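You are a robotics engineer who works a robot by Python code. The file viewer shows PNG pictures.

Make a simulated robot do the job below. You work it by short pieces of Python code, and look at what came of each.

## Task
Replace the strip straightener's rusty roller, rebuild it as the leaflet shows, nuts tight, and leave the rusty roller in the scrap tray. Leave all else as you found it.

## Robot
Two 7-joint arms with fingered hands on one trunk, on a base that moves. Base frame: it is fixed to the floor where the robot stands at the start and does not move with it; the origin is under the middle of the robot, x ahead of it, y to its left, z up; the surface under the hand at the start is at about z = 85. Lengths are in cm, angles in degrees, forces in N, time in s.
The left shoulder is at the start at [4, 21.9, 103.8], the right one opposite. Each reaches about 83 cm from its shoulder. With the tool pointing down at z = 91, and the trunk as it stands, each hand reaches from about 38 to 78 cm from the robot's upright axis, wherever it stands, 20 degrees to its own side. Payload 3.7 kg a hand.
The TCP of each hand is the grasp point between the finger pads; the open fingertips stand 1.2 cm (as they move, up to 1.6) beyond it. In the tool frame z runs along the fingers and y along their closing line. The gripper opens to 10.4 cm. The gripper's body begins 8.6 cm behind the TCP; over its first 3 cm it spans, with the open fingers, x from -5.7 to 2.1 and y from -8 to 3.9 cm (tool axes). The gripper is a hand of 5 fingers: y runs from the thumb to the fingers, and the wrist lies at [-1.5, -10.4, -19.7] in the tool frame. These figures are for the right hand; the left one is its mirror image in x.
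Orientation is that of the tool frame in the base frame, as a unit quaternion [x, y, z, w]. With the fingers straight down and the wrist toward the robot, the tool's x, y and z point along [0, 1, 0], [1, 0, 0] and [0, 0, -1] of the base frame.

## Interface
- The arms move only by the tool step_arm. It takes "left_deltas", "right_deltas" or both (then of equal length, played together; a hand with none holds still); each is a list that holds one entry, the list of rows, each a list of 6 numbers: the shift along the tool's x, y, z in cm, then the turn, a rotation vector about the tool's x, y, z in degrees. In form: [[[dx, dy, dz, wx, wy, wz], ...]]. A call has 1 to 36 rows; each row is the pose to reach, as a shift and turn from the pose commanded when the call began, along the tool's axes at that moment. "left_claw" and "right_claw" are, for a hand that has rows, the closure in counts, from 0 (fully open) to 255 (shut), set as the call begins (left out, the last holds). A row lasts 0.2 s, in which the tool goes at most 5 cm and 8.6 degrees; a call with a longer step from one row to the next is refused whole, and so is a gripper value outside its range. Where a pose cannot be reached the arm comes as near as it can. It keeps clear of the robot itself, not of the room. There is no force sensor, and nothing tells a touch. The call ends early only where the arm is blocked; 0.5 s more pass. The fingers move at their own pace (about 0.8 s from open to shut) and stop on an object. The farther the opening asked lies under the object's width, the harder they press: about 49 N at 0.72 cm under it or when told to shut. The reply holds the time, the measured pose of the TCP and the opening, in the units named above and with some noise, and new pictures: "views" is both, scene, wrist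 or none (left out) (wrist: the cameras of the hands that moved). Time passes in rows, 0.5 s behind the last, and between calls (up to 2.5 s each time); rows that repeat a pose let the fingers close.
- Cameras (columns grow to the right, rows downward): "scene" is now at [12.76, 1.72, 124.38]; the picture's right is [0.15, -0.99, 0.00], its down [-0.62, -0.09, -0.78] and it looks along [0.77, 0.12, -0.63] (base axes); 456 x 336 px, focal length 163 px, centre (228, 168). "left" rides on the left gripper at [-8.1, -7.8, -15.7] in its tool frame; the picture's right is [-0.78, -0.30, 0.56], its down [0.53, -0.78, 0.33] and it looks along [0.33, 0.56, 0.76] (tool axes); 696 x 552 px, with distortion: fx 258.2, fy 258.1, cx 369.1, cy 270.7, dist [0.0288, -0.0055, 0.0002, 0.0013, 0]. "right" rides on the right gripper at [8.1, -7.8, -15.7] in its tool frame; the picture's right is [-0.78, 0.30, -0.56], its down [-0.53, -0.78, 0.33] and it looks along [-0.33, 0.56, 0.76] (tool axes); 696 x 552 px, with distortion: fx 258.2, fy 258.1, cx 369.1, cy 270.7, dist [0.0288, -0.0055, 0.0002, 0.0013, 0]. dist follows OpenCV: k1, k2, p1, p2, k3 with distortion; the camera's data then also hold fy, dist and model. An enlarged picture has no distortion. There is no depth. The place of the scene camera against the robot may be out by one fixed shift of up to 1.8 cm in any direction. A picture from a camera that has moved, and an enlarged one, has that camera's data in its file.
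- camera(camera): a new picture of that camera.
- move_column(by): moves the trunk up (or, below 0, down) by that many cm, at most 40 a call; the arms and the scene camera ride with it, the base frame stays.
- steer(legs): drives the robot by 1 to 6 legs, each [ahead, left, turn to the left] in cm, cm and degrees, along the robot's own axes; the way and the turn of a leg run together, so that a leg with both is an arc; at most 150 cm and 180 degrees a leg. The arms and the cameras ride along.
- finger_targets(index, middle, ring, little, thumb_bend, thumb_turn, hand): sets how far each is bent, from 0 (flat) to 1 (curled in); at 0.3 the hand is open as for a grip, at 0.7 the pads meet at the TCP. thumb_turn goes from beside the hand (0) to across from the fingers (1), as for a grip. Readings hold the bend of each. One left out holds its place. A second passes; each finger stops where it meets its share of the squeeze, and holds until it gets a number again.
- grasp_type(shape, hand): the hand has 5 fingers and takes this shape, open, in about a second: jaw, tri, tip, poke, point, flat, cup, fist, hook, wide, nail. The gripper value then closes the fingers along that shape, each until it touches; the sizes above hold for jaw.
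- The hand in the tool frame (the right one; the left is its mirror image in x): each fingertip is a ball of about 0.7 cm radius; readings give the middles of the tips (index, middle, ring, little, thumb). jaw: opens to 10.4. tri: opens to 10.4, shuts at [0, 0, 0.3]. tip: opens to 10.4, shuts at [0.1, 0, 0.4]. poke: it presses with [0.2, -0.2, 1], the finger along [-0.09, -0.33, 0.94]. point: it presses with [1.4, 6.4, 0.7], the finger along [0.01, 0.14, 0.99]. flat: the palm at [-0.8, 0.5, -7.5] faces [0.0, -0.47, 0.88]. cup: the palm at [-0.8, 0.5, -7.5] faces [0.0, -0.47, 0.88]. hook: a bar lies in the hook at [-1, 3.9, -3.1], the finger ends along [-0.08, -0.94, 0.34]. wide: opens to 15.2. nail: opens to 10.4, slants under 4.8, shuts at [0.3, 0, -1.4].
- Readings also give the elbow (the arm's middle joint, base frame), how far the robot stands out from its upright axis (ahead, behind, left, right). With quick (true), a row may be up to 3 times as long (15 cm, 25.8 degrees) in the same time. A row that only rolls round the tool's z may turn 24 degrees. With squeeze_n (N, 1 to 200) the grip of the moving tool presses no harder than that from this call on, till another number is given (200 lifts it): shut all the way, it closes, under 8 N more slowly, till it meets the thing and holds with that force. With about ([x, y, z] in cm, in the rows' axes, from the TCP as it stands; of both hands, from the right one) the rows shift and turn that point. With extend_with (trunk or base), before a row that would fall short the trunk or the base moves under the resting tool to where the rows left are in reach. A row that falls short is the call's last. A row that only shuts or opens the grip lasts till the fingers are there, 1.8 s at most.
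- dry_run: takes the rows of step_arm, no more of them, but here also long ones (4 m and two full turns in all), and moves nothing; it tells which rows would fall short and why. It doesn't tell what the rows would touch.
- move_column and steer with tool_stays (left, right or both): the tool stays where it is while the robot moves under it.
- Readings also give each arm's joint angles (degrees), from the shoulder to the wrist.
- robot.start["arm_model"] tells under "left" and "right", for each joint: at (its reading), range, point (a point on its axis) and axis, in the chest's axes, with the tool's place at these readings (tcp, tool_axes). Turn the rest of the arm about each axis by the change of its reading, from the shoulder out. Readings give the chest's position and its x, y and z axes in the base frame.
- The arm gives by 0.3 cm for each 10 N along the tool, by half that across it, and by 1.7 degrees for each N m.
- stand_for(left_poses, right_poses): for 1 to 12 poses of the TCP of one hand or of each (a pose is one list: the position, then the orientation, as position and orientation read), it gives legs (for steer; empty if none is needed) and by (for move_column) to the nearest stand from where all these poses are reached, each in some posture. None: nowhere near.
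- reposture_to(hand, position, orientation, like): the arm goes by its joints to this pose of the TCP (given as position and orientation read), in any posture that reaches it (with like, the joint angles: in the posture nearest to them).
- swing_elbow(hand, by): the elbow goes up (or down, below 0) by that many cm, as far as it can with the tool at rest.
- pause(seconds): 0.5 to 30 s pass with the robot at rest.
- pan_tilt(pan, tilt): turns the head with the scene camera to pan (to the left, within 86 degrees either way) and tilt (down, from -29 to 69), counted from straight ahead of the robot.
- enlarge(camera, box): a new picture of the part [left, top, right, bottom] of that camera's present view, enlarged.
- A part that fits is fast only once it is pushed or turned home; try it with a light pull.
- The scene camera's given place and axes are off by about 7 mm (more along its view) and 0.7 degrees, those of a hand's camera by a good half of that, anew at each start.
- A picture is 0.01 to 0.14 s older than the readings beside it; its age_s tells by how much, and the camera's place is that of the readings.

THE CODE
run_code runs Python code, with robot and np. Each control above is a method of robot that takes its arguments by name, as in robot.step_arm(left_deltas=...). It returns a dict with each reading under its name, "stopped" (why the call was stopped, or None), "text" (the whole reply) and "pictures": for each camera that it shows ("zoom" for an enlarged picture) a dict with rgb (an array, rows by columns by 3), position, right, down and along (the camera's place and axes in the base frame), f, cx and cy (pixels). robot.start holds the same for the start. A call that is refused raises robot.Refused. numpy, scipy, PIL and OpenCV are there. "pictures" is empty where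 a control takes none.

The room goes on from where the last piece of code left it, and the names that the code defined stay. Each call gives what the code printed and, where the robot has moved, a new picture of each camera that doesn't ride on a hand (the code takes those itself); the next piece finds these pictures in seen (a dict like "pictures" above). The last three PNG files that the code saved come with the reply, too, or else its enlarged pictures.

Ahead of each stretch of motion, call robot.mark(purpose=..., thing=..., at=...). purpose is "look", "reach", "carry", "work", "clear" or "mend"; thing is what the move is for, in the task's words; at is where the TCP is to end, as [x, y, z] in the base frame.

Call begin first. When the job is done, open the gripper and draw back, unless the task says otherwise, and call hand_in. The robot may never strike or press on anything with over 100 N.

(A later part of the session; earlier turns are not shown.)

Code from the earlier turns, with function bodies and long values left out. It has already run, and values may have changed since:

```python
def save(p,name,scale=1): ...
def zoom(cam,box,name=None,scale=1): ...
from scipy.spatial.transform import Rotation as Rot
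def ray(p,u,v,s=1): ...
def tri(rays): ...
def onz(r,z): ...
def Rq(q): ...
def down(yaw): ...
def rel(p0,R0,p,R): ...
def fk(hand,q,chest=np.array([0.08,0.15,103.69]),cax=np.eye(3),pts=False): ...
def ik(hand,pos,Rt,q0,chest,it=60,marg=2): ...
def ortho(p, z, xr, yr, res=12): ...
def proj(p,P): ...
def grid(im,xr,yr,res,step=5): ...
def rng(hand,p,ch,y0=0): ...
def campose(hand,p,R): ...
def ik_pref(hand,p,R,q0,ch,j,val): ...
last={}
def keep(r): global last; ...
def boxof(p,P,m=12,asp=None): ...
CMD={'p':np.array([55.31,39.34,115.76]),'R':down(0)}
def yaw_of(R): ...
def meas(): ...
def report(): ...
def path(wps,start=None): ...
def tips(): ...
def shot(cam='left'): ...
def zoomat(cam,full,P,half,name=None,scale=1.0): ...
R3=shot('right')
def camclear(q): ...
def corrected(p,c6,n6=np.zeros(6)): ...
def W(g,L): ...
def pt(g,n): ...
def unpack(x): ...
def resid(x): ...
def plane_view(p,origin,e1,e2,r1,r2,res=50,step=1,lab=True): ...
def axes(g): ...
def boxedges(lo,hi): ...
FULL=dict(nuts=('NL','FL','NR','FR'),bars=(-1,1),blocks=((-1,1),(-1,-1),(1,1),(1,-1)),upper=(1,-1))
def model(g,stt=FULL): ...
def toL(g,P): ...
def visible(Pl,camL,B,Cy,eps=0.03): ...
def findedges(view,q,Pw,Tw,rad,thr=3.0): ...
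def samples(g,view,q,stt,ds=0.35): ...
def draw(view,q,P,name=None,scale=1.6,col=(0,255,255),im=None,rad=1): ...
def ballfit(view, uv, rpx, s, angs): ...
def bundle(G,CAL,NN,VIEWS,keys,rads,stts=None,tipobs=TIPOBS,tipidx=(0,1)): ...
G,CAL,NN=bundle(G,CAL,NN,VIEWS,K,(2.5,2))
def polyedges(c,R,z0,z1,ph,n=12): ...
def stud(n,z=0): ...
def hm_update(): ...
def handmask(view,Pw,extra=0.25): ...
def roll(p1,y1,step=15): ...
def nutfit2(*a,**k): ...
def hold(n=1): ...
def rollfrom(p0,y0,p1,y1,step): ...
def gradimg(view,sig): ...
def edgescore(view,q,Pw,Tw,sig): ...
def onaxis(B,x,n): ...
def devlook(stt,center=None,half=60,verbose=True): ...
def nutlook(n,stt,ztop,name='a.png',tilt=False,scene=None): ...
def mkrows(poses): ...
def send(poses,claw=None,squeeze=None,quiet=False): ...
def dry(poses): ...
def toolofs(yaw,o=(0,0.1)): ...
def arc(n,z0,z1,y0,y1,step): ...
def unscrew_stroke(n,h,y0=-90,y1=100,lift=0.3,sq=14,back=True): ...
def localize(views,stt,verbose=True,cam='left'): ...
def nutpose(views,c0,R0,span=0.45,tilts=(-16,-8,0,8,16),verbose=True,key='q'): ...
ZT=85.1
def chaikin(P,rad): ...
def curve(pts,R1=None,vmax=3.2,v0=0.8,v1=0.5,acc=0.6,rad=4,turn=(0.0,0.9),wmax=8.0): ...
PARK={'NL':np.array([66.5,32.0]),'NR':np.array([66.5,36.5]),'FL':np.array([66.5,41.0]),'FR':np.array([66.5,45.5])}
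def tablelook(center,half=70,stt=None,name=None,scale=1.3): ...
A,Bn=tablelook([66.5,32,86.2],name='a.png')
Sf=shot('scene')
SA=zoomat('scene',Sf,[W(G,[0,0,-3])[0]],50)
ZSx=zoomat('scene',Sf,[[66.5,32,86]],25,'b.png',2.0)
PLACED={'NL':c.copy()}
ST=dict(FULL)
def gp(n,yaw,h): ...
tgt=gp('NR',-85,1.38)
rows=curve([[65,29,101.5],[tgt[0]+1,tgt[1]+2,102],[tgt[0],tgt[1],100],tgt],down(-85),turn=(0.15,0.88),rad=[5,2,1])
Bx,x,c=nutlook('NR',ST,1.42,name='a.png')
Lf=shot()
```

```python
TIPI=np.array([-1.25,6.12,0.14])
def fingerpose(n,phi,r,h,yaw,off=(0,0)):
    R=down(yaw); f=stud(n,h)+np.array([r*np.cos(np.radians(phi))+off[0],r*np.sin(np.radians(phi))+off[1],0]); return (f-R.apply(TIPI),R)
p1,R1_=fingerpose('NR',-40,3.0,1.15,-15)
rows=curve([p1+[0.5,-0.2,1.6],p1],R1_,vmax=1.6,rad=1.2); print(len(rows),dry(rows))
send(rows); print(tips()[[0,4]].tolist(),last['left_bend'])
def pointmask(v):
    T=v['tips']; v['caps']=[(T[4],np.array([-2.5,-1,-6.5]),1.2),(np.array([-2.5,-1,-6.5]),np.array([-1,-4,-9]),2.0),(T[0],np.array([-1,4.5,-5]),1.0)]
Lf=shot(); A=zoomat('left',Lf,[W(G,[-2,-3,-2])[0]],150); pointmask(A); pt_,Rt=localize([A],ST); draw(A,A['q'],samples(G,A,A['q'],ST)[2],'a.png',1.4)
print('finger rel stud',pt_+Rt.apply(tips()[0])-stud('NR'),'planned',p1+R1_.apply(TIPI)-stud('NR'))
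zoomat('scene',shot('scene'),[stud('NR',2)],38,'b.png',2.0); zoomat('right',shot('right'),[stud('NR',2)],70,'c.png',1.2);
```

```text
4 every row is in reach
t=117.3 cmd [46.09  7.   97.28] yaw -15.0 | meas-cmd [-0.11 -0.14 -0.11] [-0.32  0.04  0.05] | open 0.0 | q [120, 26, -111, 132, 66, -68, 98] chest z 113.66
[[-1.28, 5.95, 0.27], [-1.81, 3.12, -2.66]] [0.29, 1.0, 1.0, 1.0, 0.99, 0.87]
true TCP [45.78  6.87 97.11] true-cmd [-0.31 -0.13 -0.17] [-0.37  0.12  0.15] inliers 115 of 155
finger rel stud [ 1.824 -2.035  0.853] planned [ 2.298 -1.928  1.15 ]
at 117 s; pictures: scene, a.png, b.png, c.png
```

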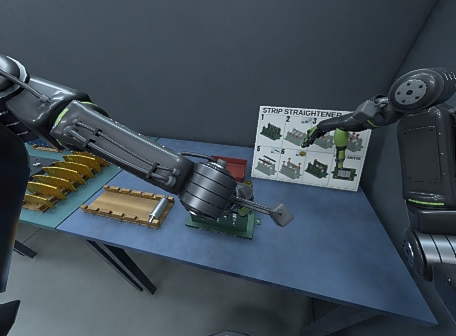

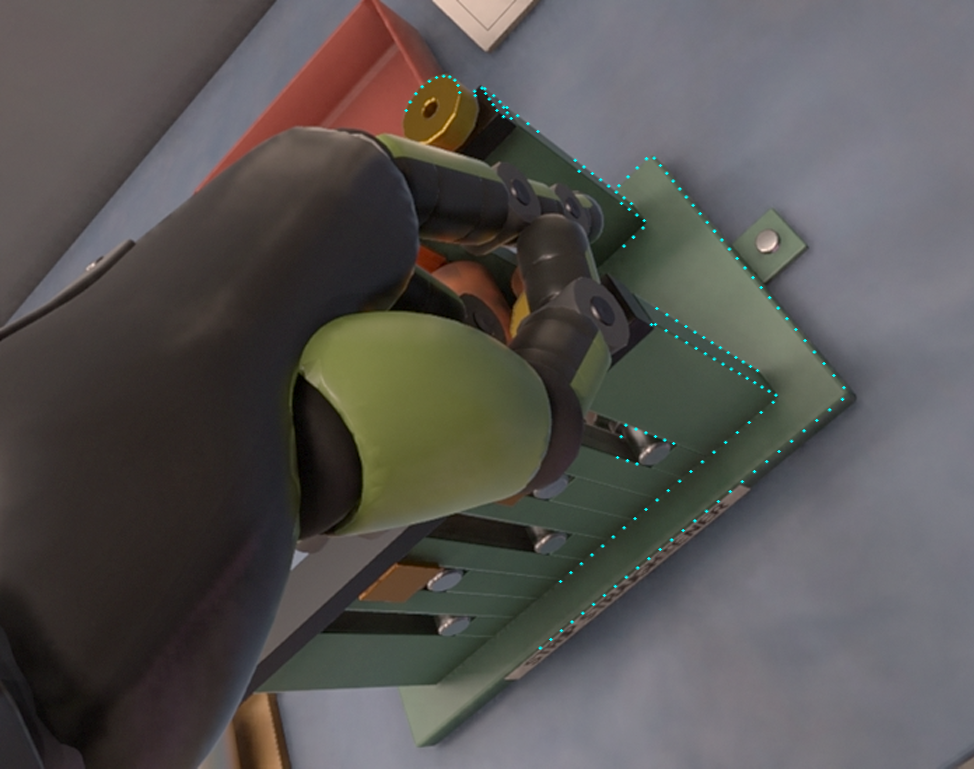

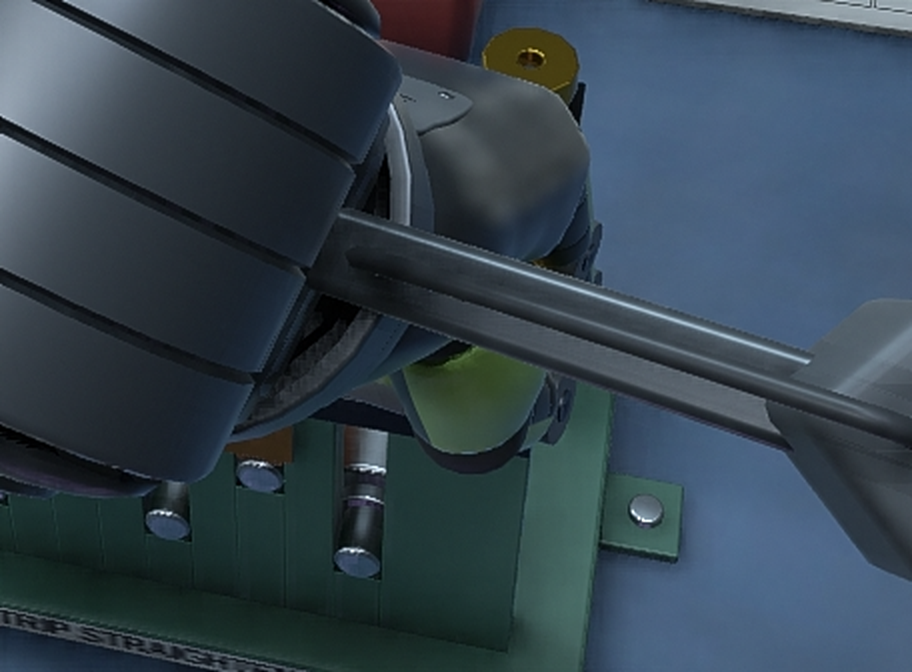

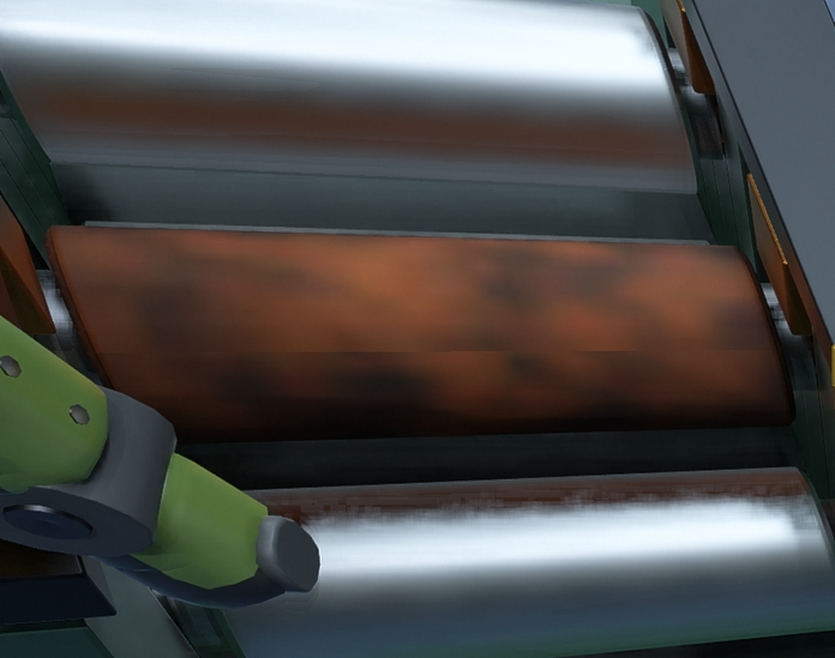

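```python
Rf=shot('right'); z=zoom('right',[0,90,170,260],'a.png',1.4)
Lf=shot(); z=zoomat('left',Lf,[CMD['p']+CMD['R'].apply([-1.5,3,-1.5])],70,'b.png',1.3)
print(G['zb'],CMD['p'])
```

```text
95.99167513814626 [46.092  7.    97.282]
at 117 s; pictures: a.png, b.png
```

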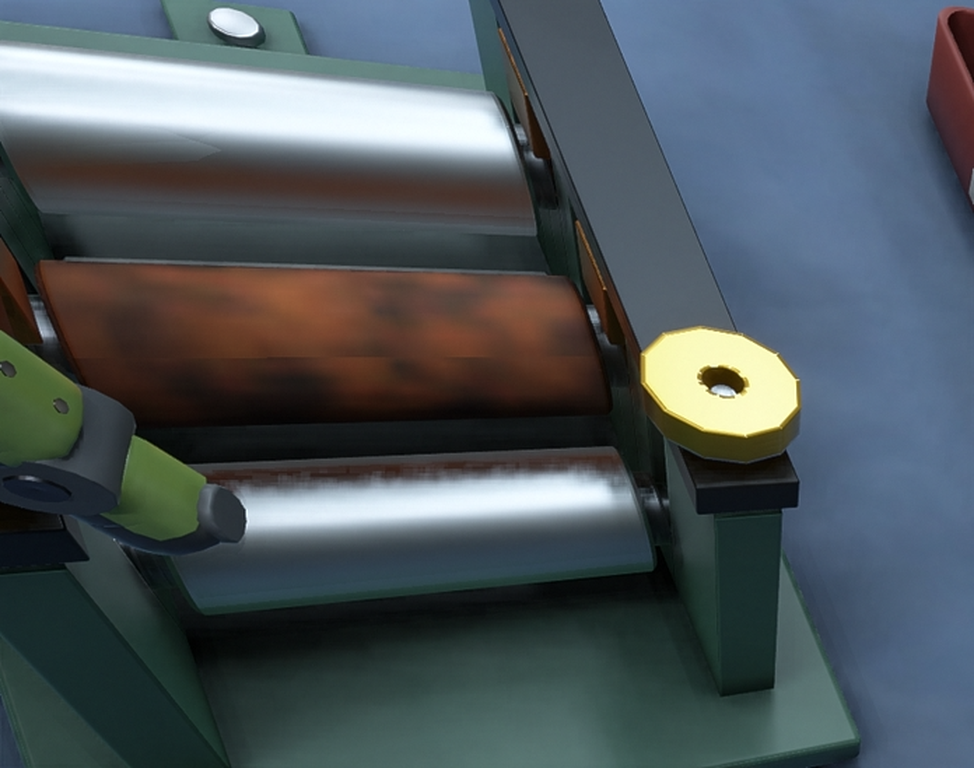

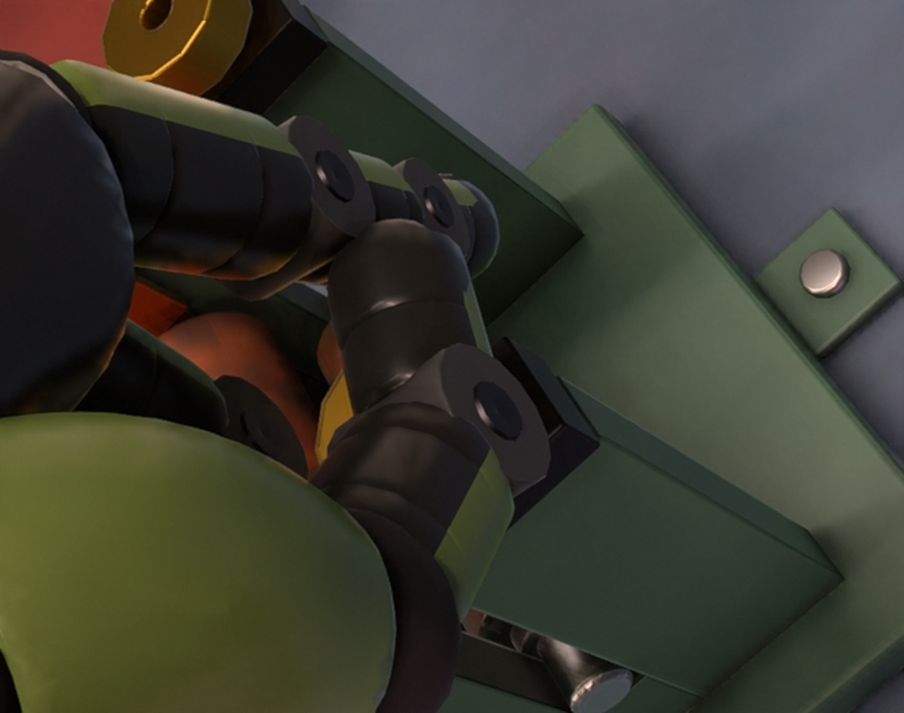

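```python
TIPI=np.array([-1.25,6.0,0.22])
def spinrows(n,phi0,deg,h0,h1,yaw,off,r=1.72,step=30):
    sg=np.sign(deg); k=int(round(abs(deg)/step)); out=[fingerpose(n,phi0+sg*20,2.35,h0,yaw,off),fingerpose(n,phi0+sg*42,r+0.13,h0,yaw,off)]
    for i in range(1,k+1): out.append(fingerpose(n,phi0+sg*42+deg*i/k,r,h0+(h1-h0)*i/k,yaw,off))
    e=phi0+sg*42+deg; out+=[fingerpose(n,e+sg*20,2.3,h1,yaw,off),fingerpose(n,e+sg*32,2.9,h1+0.6,yaw,off),fingerpose(n,e+sg*36,3.0,h1+1.8,yaw,off)]
    return out
rows=spinrows('NR',-40,720,1.22,1.45,-15,(0.2,0.13)); print(len(rows),dry(rows))
robot.mark(purpose='work',thing='near right nut',at=[float(v) for v in rows[-1][0]])
send(rows); print(tips()[[0,4]].tolist())
rows=curve([gp('NR',-50,4.2)],down(-50),turn=(0,1)); 
robot.mark(purpose='reach',thing='near right nut',at=[float(v) for v in gp('NR',-90,1.6)])
send(rows)
r=keep(robot.grasp_type(shape='tri',hand='left'))
Bx,x,c=nutlook('NR',ST,1.7,scene='b.png')
```

```text
29 every row is in reach
t=123.5 cmd [46.47 10.87 99.46] yaw -15.0 | meas-cmd [-0.23 -0.16 -0.09] [-0.16  0.02  0.14] | open 0.0 | q [123, 35, -111, 135, 70, -67, 91] chest z 113.7
[[-1.38, 6.29, -0.09], [-1.81, 3.12, -2.66]]
t=125.5 cmd [ 49.45   6.06 100.19] yaw -50.0 | meas-cmd [-0.03  0.04 -0.12] [-0.19  0.18 -0.23] | open 0.0 | q [119, 36, -110, 120, 86, -46, 40] chest z 113.67
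true TCP [ 49.35   6.15 100.07] true-cmd [-0.1   0.08 -0.12] [-0.25  0.21 -0.14] inliers 293 of 384
nut top [49.27  6.15 97.67] phase 16.6 tilt [0. 0.] score 0.53 n 80
  on axis: height over bar 1.498 side miss [0. 0.] | nut top in tool [0.04 0.02 2.58]
at 129 s; pictures: scene, a.png, b.png
```

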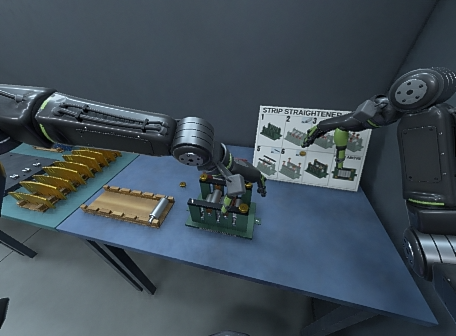

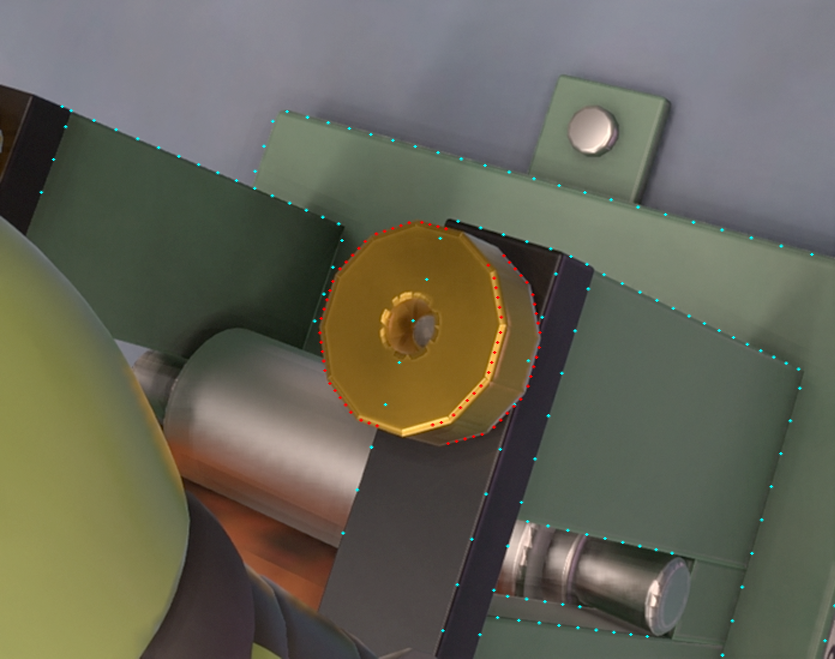

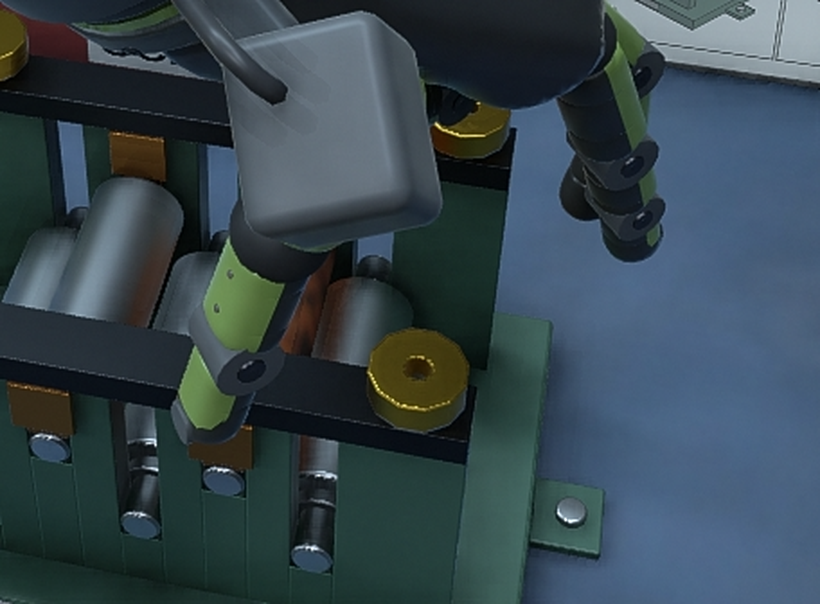

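```python
YR={'NL':(-90,100),'FL':(-82,100),'NR':(-108,60),'FR':(-98,42)}
def ustroke(n,h,back=True,lift=0.0,sq=14,y1=None):
    y0=YR[n][0]; y1=YR[n][1] if y1 is None else y1; z=G['zb']+h-0.13; z=max(z,G['zb']+1.36)
    if back: send(hold(1)+arc(n,CMD['p'][2],z,yaw_of(CMD['R']),y0,22),claw=158,quiet=True)
    send(hold(1),claw=255,squeeze=sq,quiet=True)
    rows=arc(n,z,z+0.04,yaw_of(CMD['R']),y1,20); k=len(rows)
    send([(p+np.array([0,0,lift*max(0,(i-(k-4))/3)]),R) for i,(p,R) in enumerate(rows)],quiet=True)
    return y1-y0
tgt=gp('NR',YR['NR'][0],1.38)
rows=curve([tgt+[0,0,1.2],tgt],down(YR['NR'][0]),turn=(0,0.8),rad=0.5); print(len(rows),dry(rows))
send(rows,claw=150); print('camera clear',camclear(np.array(last['left_joint angles'])))
Bx,x,c=nutlook('NR',ST,1.5,name='c.png')
robot.mark(purpose='work',thing='near right nut',at=[float(v) for v in gp('NR',60,1.7)])
h=1.49; turned=0
for i in range(3):
    turned+=ustroke('NR',h,back=i>0); h+=0.046; report()
    Bx,x,c=nutlook('NR',ST,h,name='a.png'); print('turned',turned,'expected',round(h,3))
```

```text
9 every row is in reach
t=132.7 cmd [49.35  6.04 97.37] yaw -108.0 | meas-cmd [-0.06 -0.07 -0.  ] [-0.17  0.38 -0.06] | open 4.09 | q [98, 32, -94, 98, 124, -63, -50] chest z 113.25
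camera clear 9.415457581352912
true TCP [49.19  6.04 97.6 ] true-cmd [-0.16 -0.    0.23] [-0.24  0.39  0.24] inliers 303 of 381
nut top [49.38  6.16 97.51] phase 16.4 tilt [0. 0.] score 0.66 n 82
  on axis: height over bar 1.484 side miss [0.01 0.  ] | nut top in tool [ 0.16 -0.16  0.12]
t=137.2 cmd [49.43  6.22 97.39] yaw 60.0 | meas-cmd [ 0.06  0.01 -0.04] [ 0.27 -0.31  0.09] | open 1.78 | q [116, 2, -109, 102, 96, -102, 152] chest z 113.49
true TCP [49.34  6.12 97.45] true-cmd [-0.09 -0.1   0.06] [ 0.16 -0.17  0.03] inliers 371 of 451
nut top [49.39  6.06 97.6 ] phase 4.6 tilt [0. 0.] score 0.37 n 58
  on axis: height over bar 1.514 side miss [-0.01 -0.  ] | nut top in tool [-0.01  0.02 -0.05]
turned 168 expected 1.536
t=144.6 cmd [49.43  6.22 97.44] yaw 60.0 | meas-cmd [ 0.05 -0.01 -0.04] [-0.01 -0.47  0.2 ] | open 1.61 | q [114, 3, -107, 102, 94, -104, 153] chest z 113.59
true TCP [49.54  5.95 97.49] true-cmd [ 0.11 -0.27  0.05] [-0.11 -0.58 -0.14] inliers 363 of 453
nut top [49.39  6.09 97.63] phase 21.9 tilt [0. 0.] score 0.4 n 51
  on axis: height over bar 1.564 side miss [-0. -0.] | nut top in tool [ 0.23  0.08 -0.07]
turned 336 expected 1.582
t=152.1 cmd [49.43  6.22 97.48] yaw 60.0 | meas-cmd [ 0.21 -0.02 -0.08] [ 0.21 -0.53  0.09] | open 1.75 | q [114, 3, -107, 102, 94, -104, 152] chest z 113.44
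true TCP [49.8   6.08 97.49] true-cmd [ 0.37 -0.15  0.01] [ 0.07 -0.51  0.04] inliers 366 of 449
nut top [49.39  6.06 97.69] phase 6.9 tilt [0. 0.] score 0.38 n 60
  on axis: height over bar 1.607 side miss [-0.01 -0.  ] | nut top in tool [ 0.4  -0.17 -0.11]
turned 504 expected 1.628
at 152 s; pictures: scene, c.png, a.png
```

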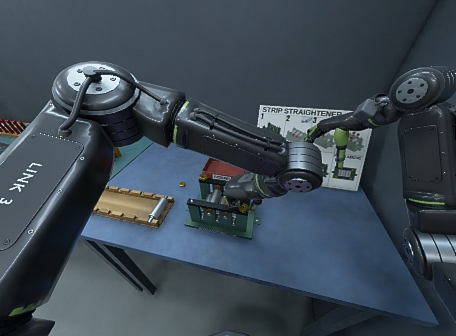

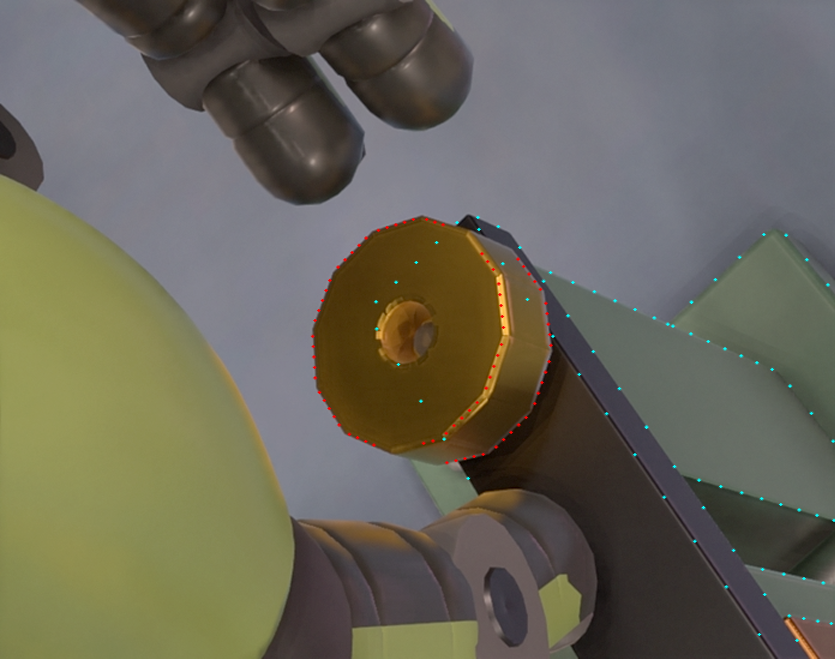

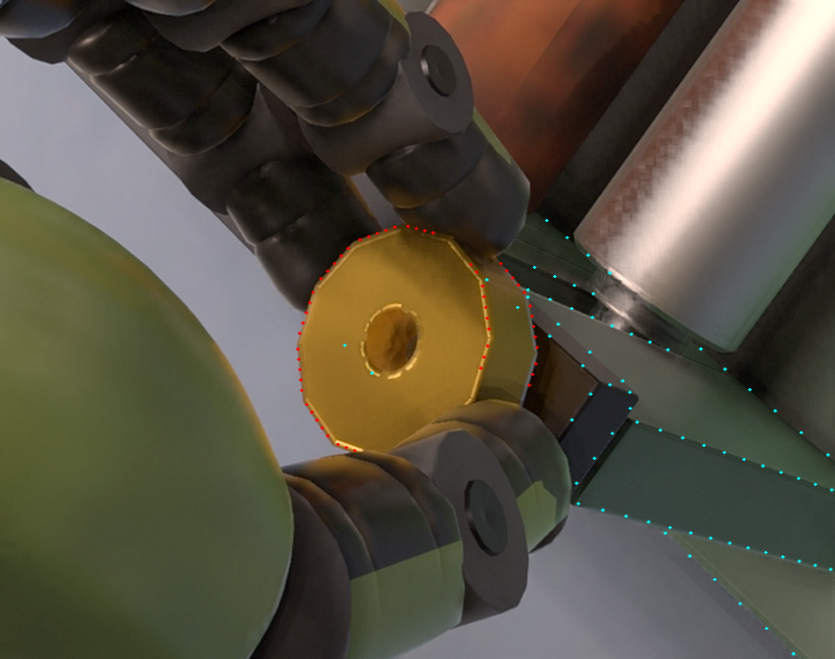

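```python
def ustroke(n,h,back=True,lift=0.0,sq=14,y1=None,step=20):
    y0=YR[n][0]; y1=YR[n][1] if y1 is None else y1; z=G['zb']+h-0.2; z=max(z,G['zb']+1.33)
    if back: send(hold(1)+arc(n,CMD['p'][2],z,yaw_of(CMD['R']),y0,22),claw=158,quiet=True)
    send(hold(1),claw=255,squeeze=sq,quiet=True)
    rows=arc(n,z,z+0.04,yaw_of(CMD['R']),y1,step); k=len(rows)
    send([(p+np.array([0,0,lift*max(0,(i-(k-4))/3)]),R) for i,(p,R) in enumerate(rows)],quiet=True)
    return y1-y0
h=1.61
for i in range(4):
    turned+=ustroke('NR',h); h+=0.046
Bx,x,c=nutlook('NR',ST,h,name='a.png'); print('turned',turned,'expected',round(h,3)); h0=c[2]-G['zb']
if h0<1.83:
    turned+=ustroke('NR',h,lift=0.25,step=14); h+=0.046; report()
    Bx,x,c=nutlook('NR',ST,h,name='b.png',scene='c.png'); print('turned',turned,'expected',round(h,3))
```

```text
true TCP [49.46  5.95 97.67] true-cmd [ 0.03 -0.27  0.09] [ 0.09 -0.26 -0.14] inliers 358 of 463
nut top [49.39  6.1  97.84] phase 19.7 tilt [0. 0.] score 0.38 n 60
  on axis: height over bar 1.803 side miss [-0. -0.] | nut top in tool [ 0.16  0.12 -0.12]
turned 1176 expected 1.794
t=189.8 cmd [49.43  6.22 97.88] yaw 60.0 | meas-cmd [-0.02 -0.05 -0.04] [-0.18 -0.66 -0.13] | open 1.64 | q [115, 3, -107, 102, 94, -104, 152] chest z 113.5
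true TCP [49.39  5.98 97.95] true-cmd [-0.04 -0.24  0.07] [-0.19 -0.66 -0.14] inliers 370 of 466
nut top [49.37  5.88 98.38] phase 13.4 tilt [-0. -0.] score 0.84 n 55
  on axis: height over bar 2.061 side miss [-0.08 -0.02] | nut top in tool [ 0.15  0.07 -0.1 ]
turned 1344 expected 1.84
at 190 s; pictures: scene, a.png, b.png, c.png
```

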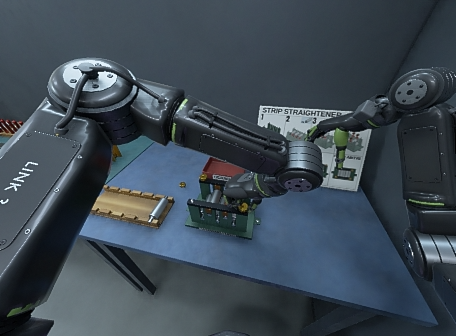

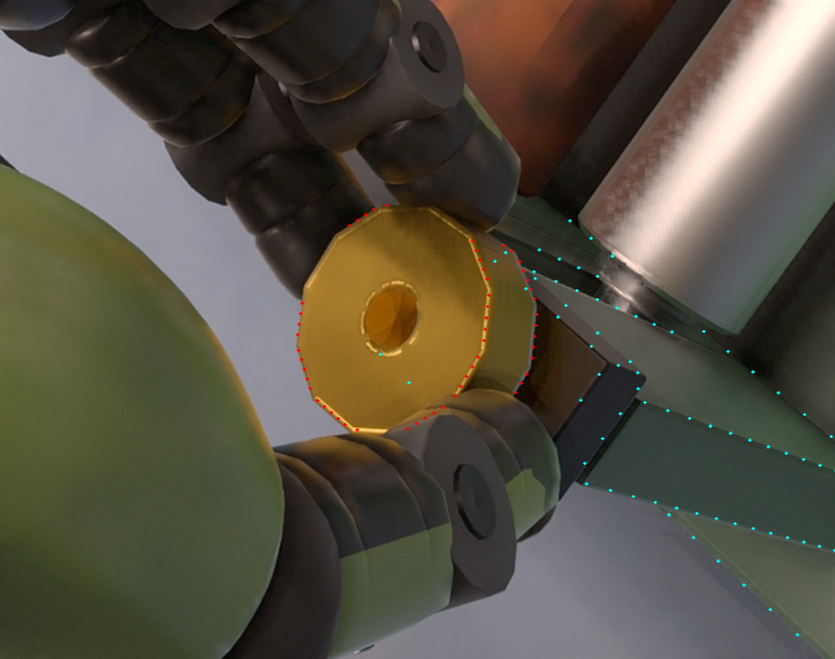

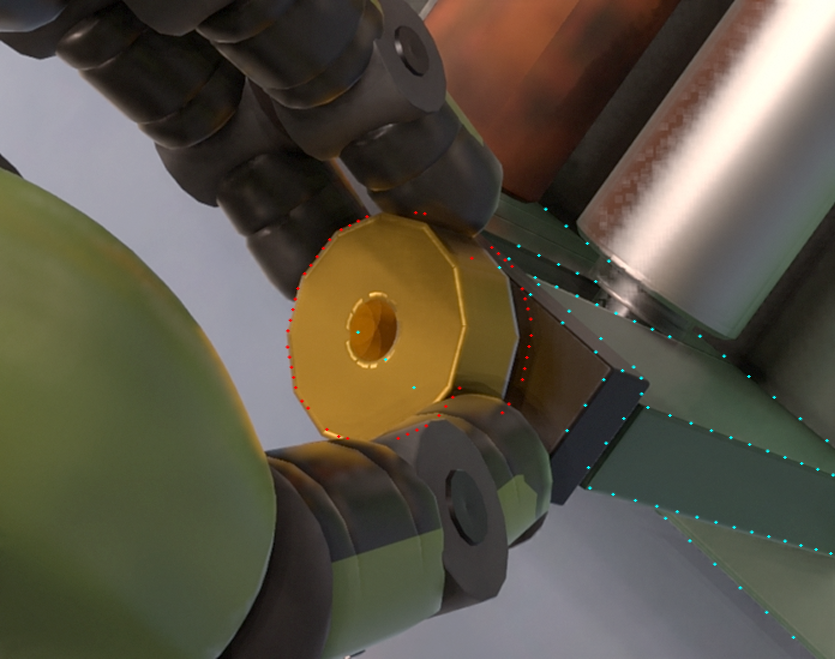

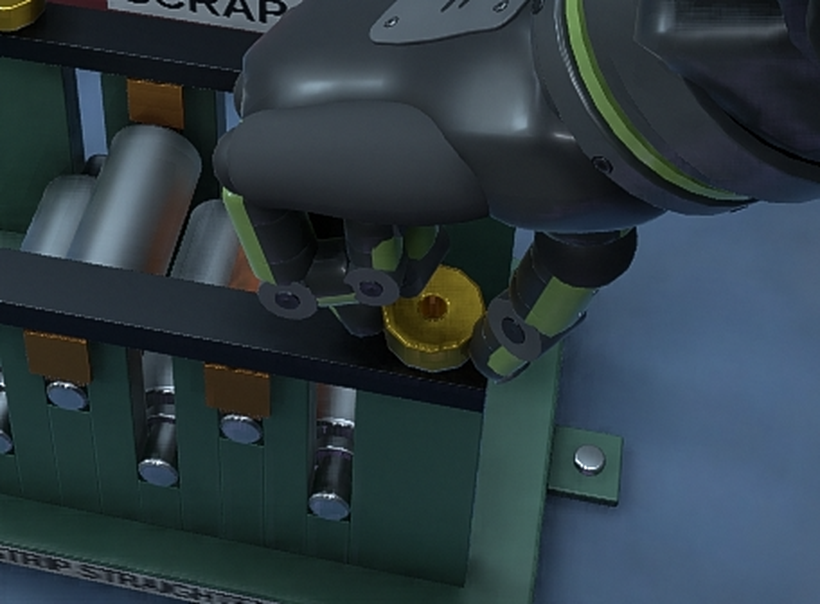

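```python
def liftnut(n,stt):
    robot.mark(purpose='carry',thing={'NL':'near left nut','NR':'near right nut','FL':'far left nut','FR':'far right nut'}[n],at=[float(PARK[n][0]),float(PARK[n][1]),86.4])
    send(path([(CMD['p']+[0,0,0.6],CMD['R'],0.3),(CMD['p']+[0,0,2.8],CMD['R'],1.1)])); print(tips()[[0,1,4]].tolist())
    A,Bx=devlook(stt,CMD['p']-[0,0,1.2],70); pt_,Rt=Bx['true']
    c,ax,Pw,x=nutpose([Bx],pt_+Rt.apply([0.3,0,0.4]),Rot.identity(),tilts=(-20,-10,0,10,20)); ct=Rt.inv().apply(c-pt_); print('in tool',ct,Rt.inv().apply(ax)); draw(Bx,Bx['q'],Pw,'a.png',1.2)
    return ct
ct=liftnut('NR',ST)
```

```text
t=190.9 cmd [ 49.43   6.22 100.68] yaw 60.0 | meas-cmd [-0.23 -0.21 -0.11] [-0.03 -0.11 -0.13] | open 1.64 | q [121, 3, -108, 101, 100, -102, 149] chest z 113.5
[[-0.9, 1.19, 0.46], [0.97, 1.53, 0.53], [0.2, -1.99, 0.33]]
true TCP [ 49.22   5.81 100.59] true-cmd [-0.21 -0.42 -0.09] [-0.1  -0.06 -0.02] inliers 402 of 521
nut centre [ 48.84   6.2  100.06] axis [-0.02  -0.036  0.999] tilt 2.4 score 36.3 of 57
in tool [0.532 0.152 0.526] [-0.002 -0.042 -0.999]
at 191 s; pictures: scene, a.png
```

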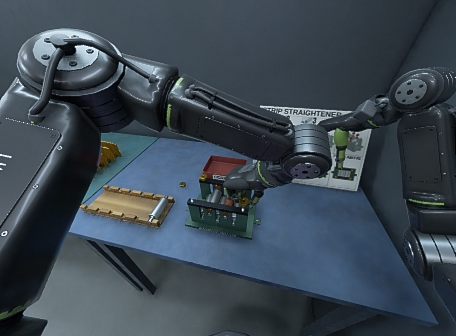

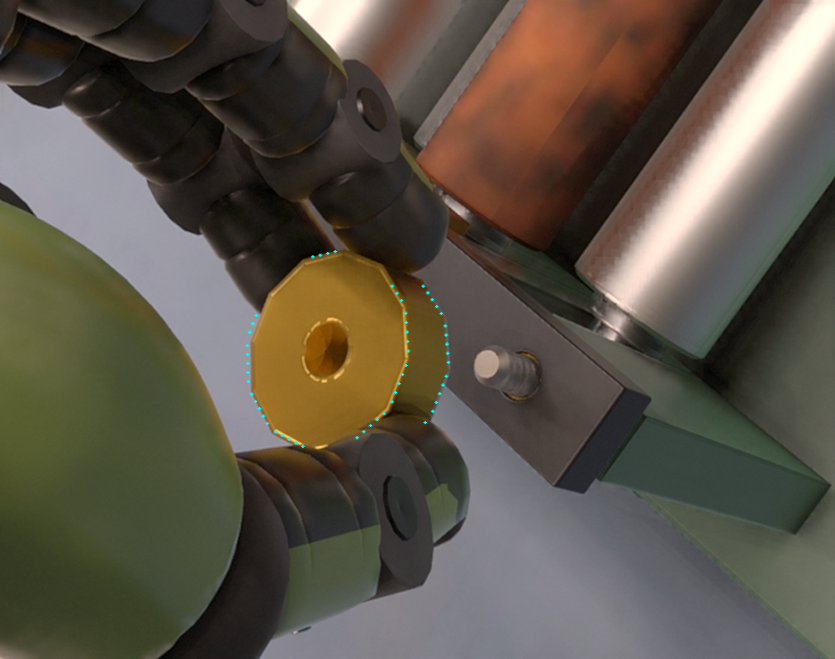

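```python
NAME={'NL':'near left nut','NR':'near right nut','FL':'far left nut','FR':'far right nut'}
def parknut(n,ct):
    pp=PARK[n]-np.array([ct[1],ct[0]])*np.array([0.5,1]); z=ZT+0.89+np.clip(ct[2],0.35,0.6)+0.03; p0=CMD['p']
    rows=curve([[0.5*(p0[0]+pp[0])-1,28,102],[pp[0],pp[1],97],[pp[0],pp[1],z]],down(0),turn=(0,0.8),v1=0.3,acc=0.45); assert dry(rows).startswith('every')
    send(rows); print(tips()[[0,1,4]].tolist())
    robot.mark(purpose='clear',thing=NAME[n],at=[float(pp[0]),float(pp[1]),90])
    send(hold(1)+path([((pp[0],pp[1],z+0.85),down(0),0.9),((pp[0],pp[1],90),down(0),1.5)]),claw=150,quiet=True)
    A,Bn=tablelook([PARK[n][0],PARK[n][1],86.2],90,name='c.png',scale=1.0)
    c,ax,Pw,x=nutpose([Bn],np.r_[PARK[n],86.0],Rot.identity(),tilts=(0,),span=0.9)
    o=Bn['q']['position']; c=o+(c-o)*(ZT+0.89-o[2])/(c[2]-o[2]); PLACED[n]=c; print('placed',c)
def reachnut(n,stt,h=1.36):
    y=YR[n][0]; tgt=gp(n,y,h); p0=CMD['p']
    d=(p0-tgt)[:2]; d/=np.linalg.norm(d)
    rows=curve([[p0[0]-d[0],p0[1]-2*d[1],101.8],[tgt[0]+2*d[0],tgt[1]+2*d[1],102],[tgt[0],tgt[1],100],tgt],down(y),turn=(0.15,0.88),rad=[5,2,1],v1=0.4); t=dry(rows); print(len(rows),t); assert t.startswith('every')
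    robot.mark(purpose='reach',thing=NAME[n],at=[float(v) for v in tgt])
    send(rows,claw=148); print('camera clear',round(camclear(np.array(last['left_joint angles'])),1))
    return nutlook(n,stt,1.39)
parknut('NR',ct)
ST=dict(FULL); ST['nuts']=('FL',)
Bx,x,c=reachnut('FR',ST)
```

```text
t=196.0 cmd [66.42 35.97 86.55] yaw 0.0 | meas-cmd [-0.2  -0.12  0.08] [-0.32 -0.16  0.  ] | open 1.73 | q [103, 54, -122, 91, 67, -40, 52] chest z 113.43
[[-0.88, 1.16, 0.21], [0.8, 1.5, 0.43], [0.1, -1.97, 0.31]]
nut centre [66.22 36.12 86.07] axis [-0.049  0.006  0.999] tilt 2.8 score 63.3 of 73
placed [66.25  36.153 85.99 ]
20 every row is in reach
t=203.2 cmd [59.14  5.35 97.35] yaw -98.0 | meas-cmd [-0.11 -0.07 -0.03] [-0.11  0.01  0.09] | open 4.34 | q [97, 24, -95, 75, 126, -65, -54] chest z 113.72
camera clear 9.0
true TCP [59.07  5.31 97.33] true-cmd [-0.07 -0.04 -0.02] [-0.16 -0.07  0.15] inliers 231 of 341
nut top [59.12  5.5  97.53] phase 29.7 tilt [0. 0.] score 0.56 n 80
  on axis: height over bar 1.464 side miss [0. 0.] | nut top in tool [ 0.07 -0.15 -0.13]
at 203 s; pictures: scene, c.png, a.png
```

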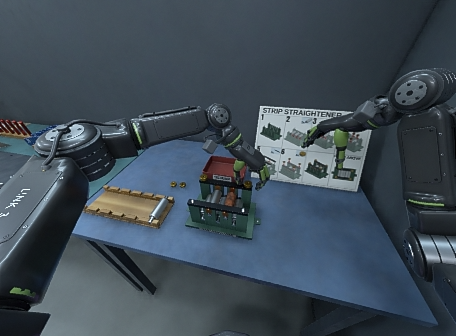

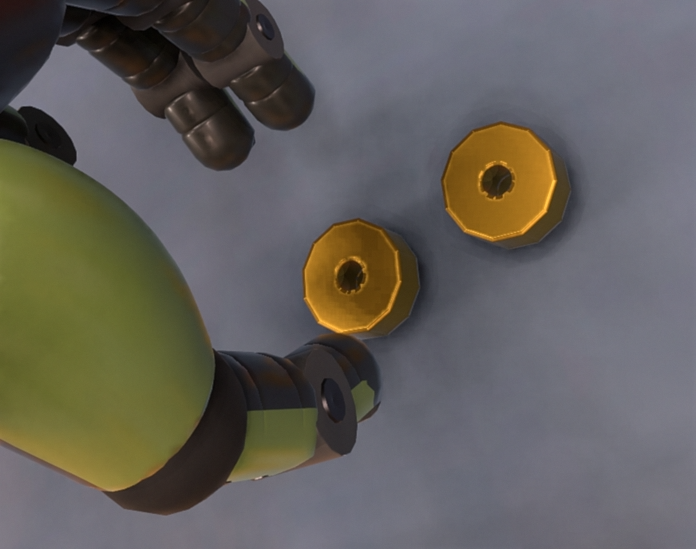

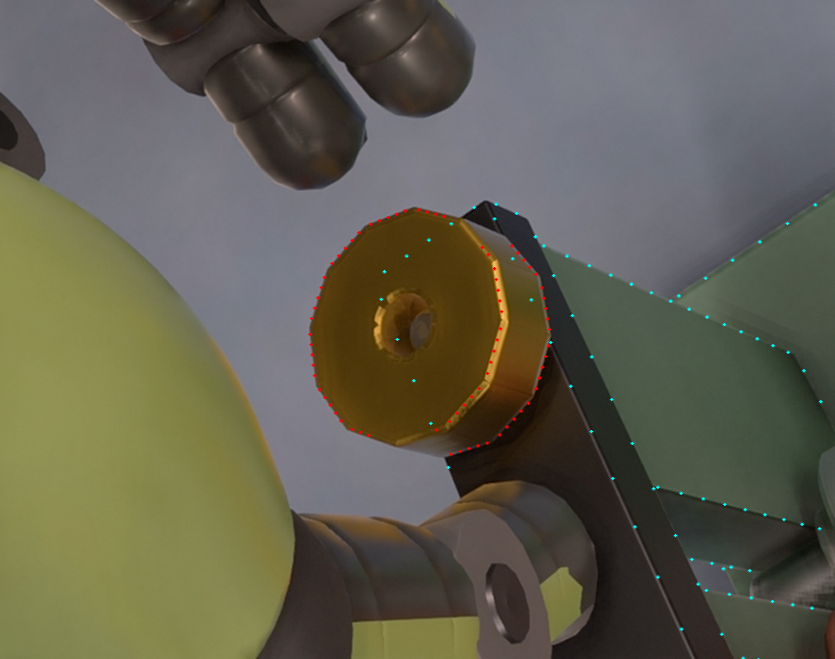

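```python
robot.mark(purpose='work',thing=NAME['FR'],at=[float(v) for v in gp('FR',42,1.7)])
h=1.42; turned=ustroke('FR',h,back=False,sq=22,step=16); h+=0.038; report()
Bx,x,c=nutlook('FR',ST,h,name='a.png')
_,_,P,_=fk('left',last['left_joint angles'],np.array(last['chest position']),pts=True); print('left wrist joint',P[5],'to right camera',np.linalg.norm(P[5]-R3['position']))
save(shot('right'),'b.png',1.0); zoom('scene',[220,90,400,220],'c.png',2.0);
```

```text
t=207.2 cmd [59.23  5.52 97.36] yaw 42.0 | meas-cmd [ 0.11 -0.12  0.05] [-0.19 -0.42 -0.01] | open 1.57 | q [116, 3, -115, 89, 85, -88, 123] chest z 113.72
true TCP [59.42  5.29 97.4 ] true-cmd [ 0.19 -0.23  0.04] [-0.14 -0.51  0.02] inliers 145 of 220
nut top [59.14  5.38 97.59] phase 19.2 tilt [ 0. -0.] score 0.27 n 53
  on axis: height over bar 1.492 side miss [-0.01  0.  ] | nut top in tool [ 0.3  -0.09 -0.08]
left wrist joint [ 50.27   -0.584 117.536] to right camera 13.086962425835255
at 207 s; pictures: scene, a.png, b.png, c.png
```

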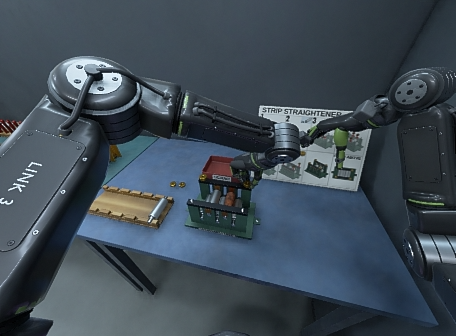

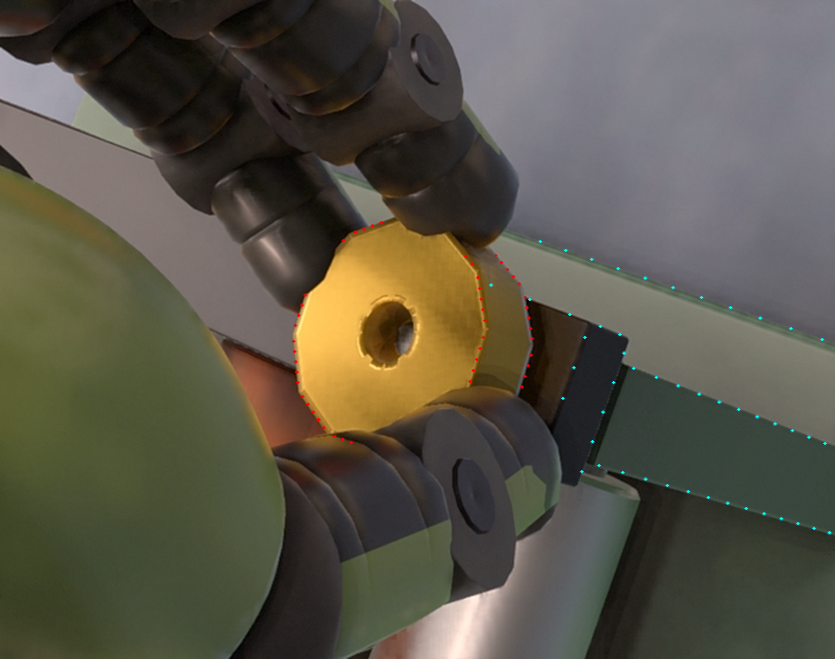

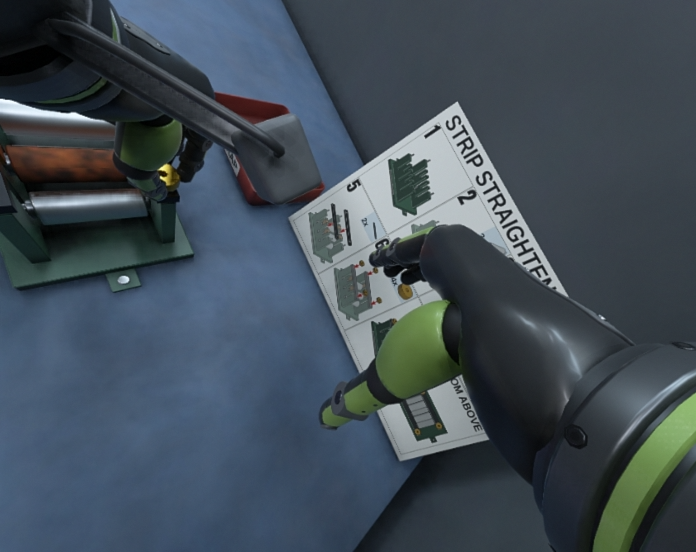

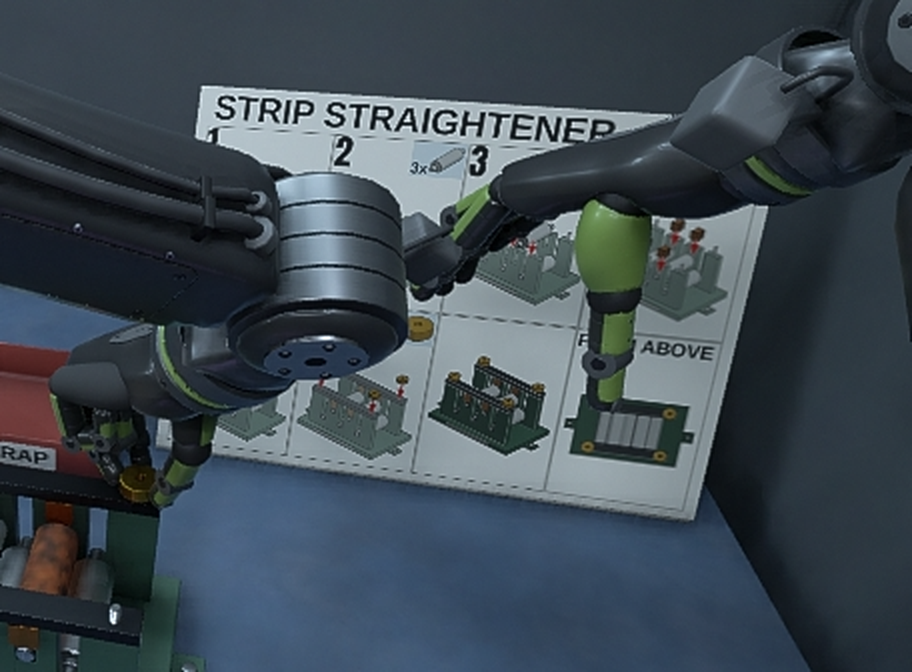

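```python
YR['FR']=(-108,62)
print(dry(arc('FR',97.4,97.4,42,-108,22)+arc('FR',97.4,97.4,-108,62,20)))
for i in range(7):
    turned+=ustroke('FR',h); h+=0.047
    if i==0: report()
Bx,x,c=nutlook('FR',ST,h,name='a.png'); print('turned',turned,'expected',round(h,3)); h0=c[2]-G['zb']
if h0<1.87:
    turned+=ustroke('FR',h,lift=0.25,step=14); h+=0.047; report()
    Bx,x,c=nutlook('FR',ST,h,name='b.png',scene='c.png'); print('turned',turned,'expected',round(h,3))
```

```text
every row is in reach
t=215.1 cmd [59.2   5.54 97.36] yaw 62.0 | meas-cmd [ 0.22 -0.05  0.01] [-0.11 -0.44 -0.02] | open 1.64 | q [106, 0, -105, 78, 83, -106, 134] chest z 113.39
true TCP [59.1   5.44 97.56] true-cmd [-0.1  -0.11 -0.02] [-0.31 -0.6  -0.29] inliers 167 of 260
nut top [59.15  5.41 97.84] phase 23.8 tilt [ 0. -0.] score 0.3 n 56
  on axis: height over bar 1.79 side miss [-0.02 -0.  ] | nut top in tool [-0.03  0.03 -0.22]
turned 1330 expected 1.787
t=268.3 cmd [59.2   5.54 97.87] yaw 62.0 | meas-cmd [ 0.15 -0.06 -0.05] [-0.19 -0.31  0.23] | open 1.54 | q [106, 0, -104, 78, 83, -106, 134] chest z 113.65
true TCP [59.32  5.4  97.85] true-cmd [ 0.11 -0.14 -0.02] [-0.27 -0.43  0.02] inliers 161 of 272
nut top [59.27  4.97 98.71] phase 15.7 tilt [-0. -0.] score 1.07 n 54
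  on axis: height over bar 2.04 side miss [-0.05 -0.02] | nut top in tool [ 0.2  -0.07 -0.18]
turned 1500 expected 1.834
at 268 s; pictures: scene, a.png, b.png, c.png
```

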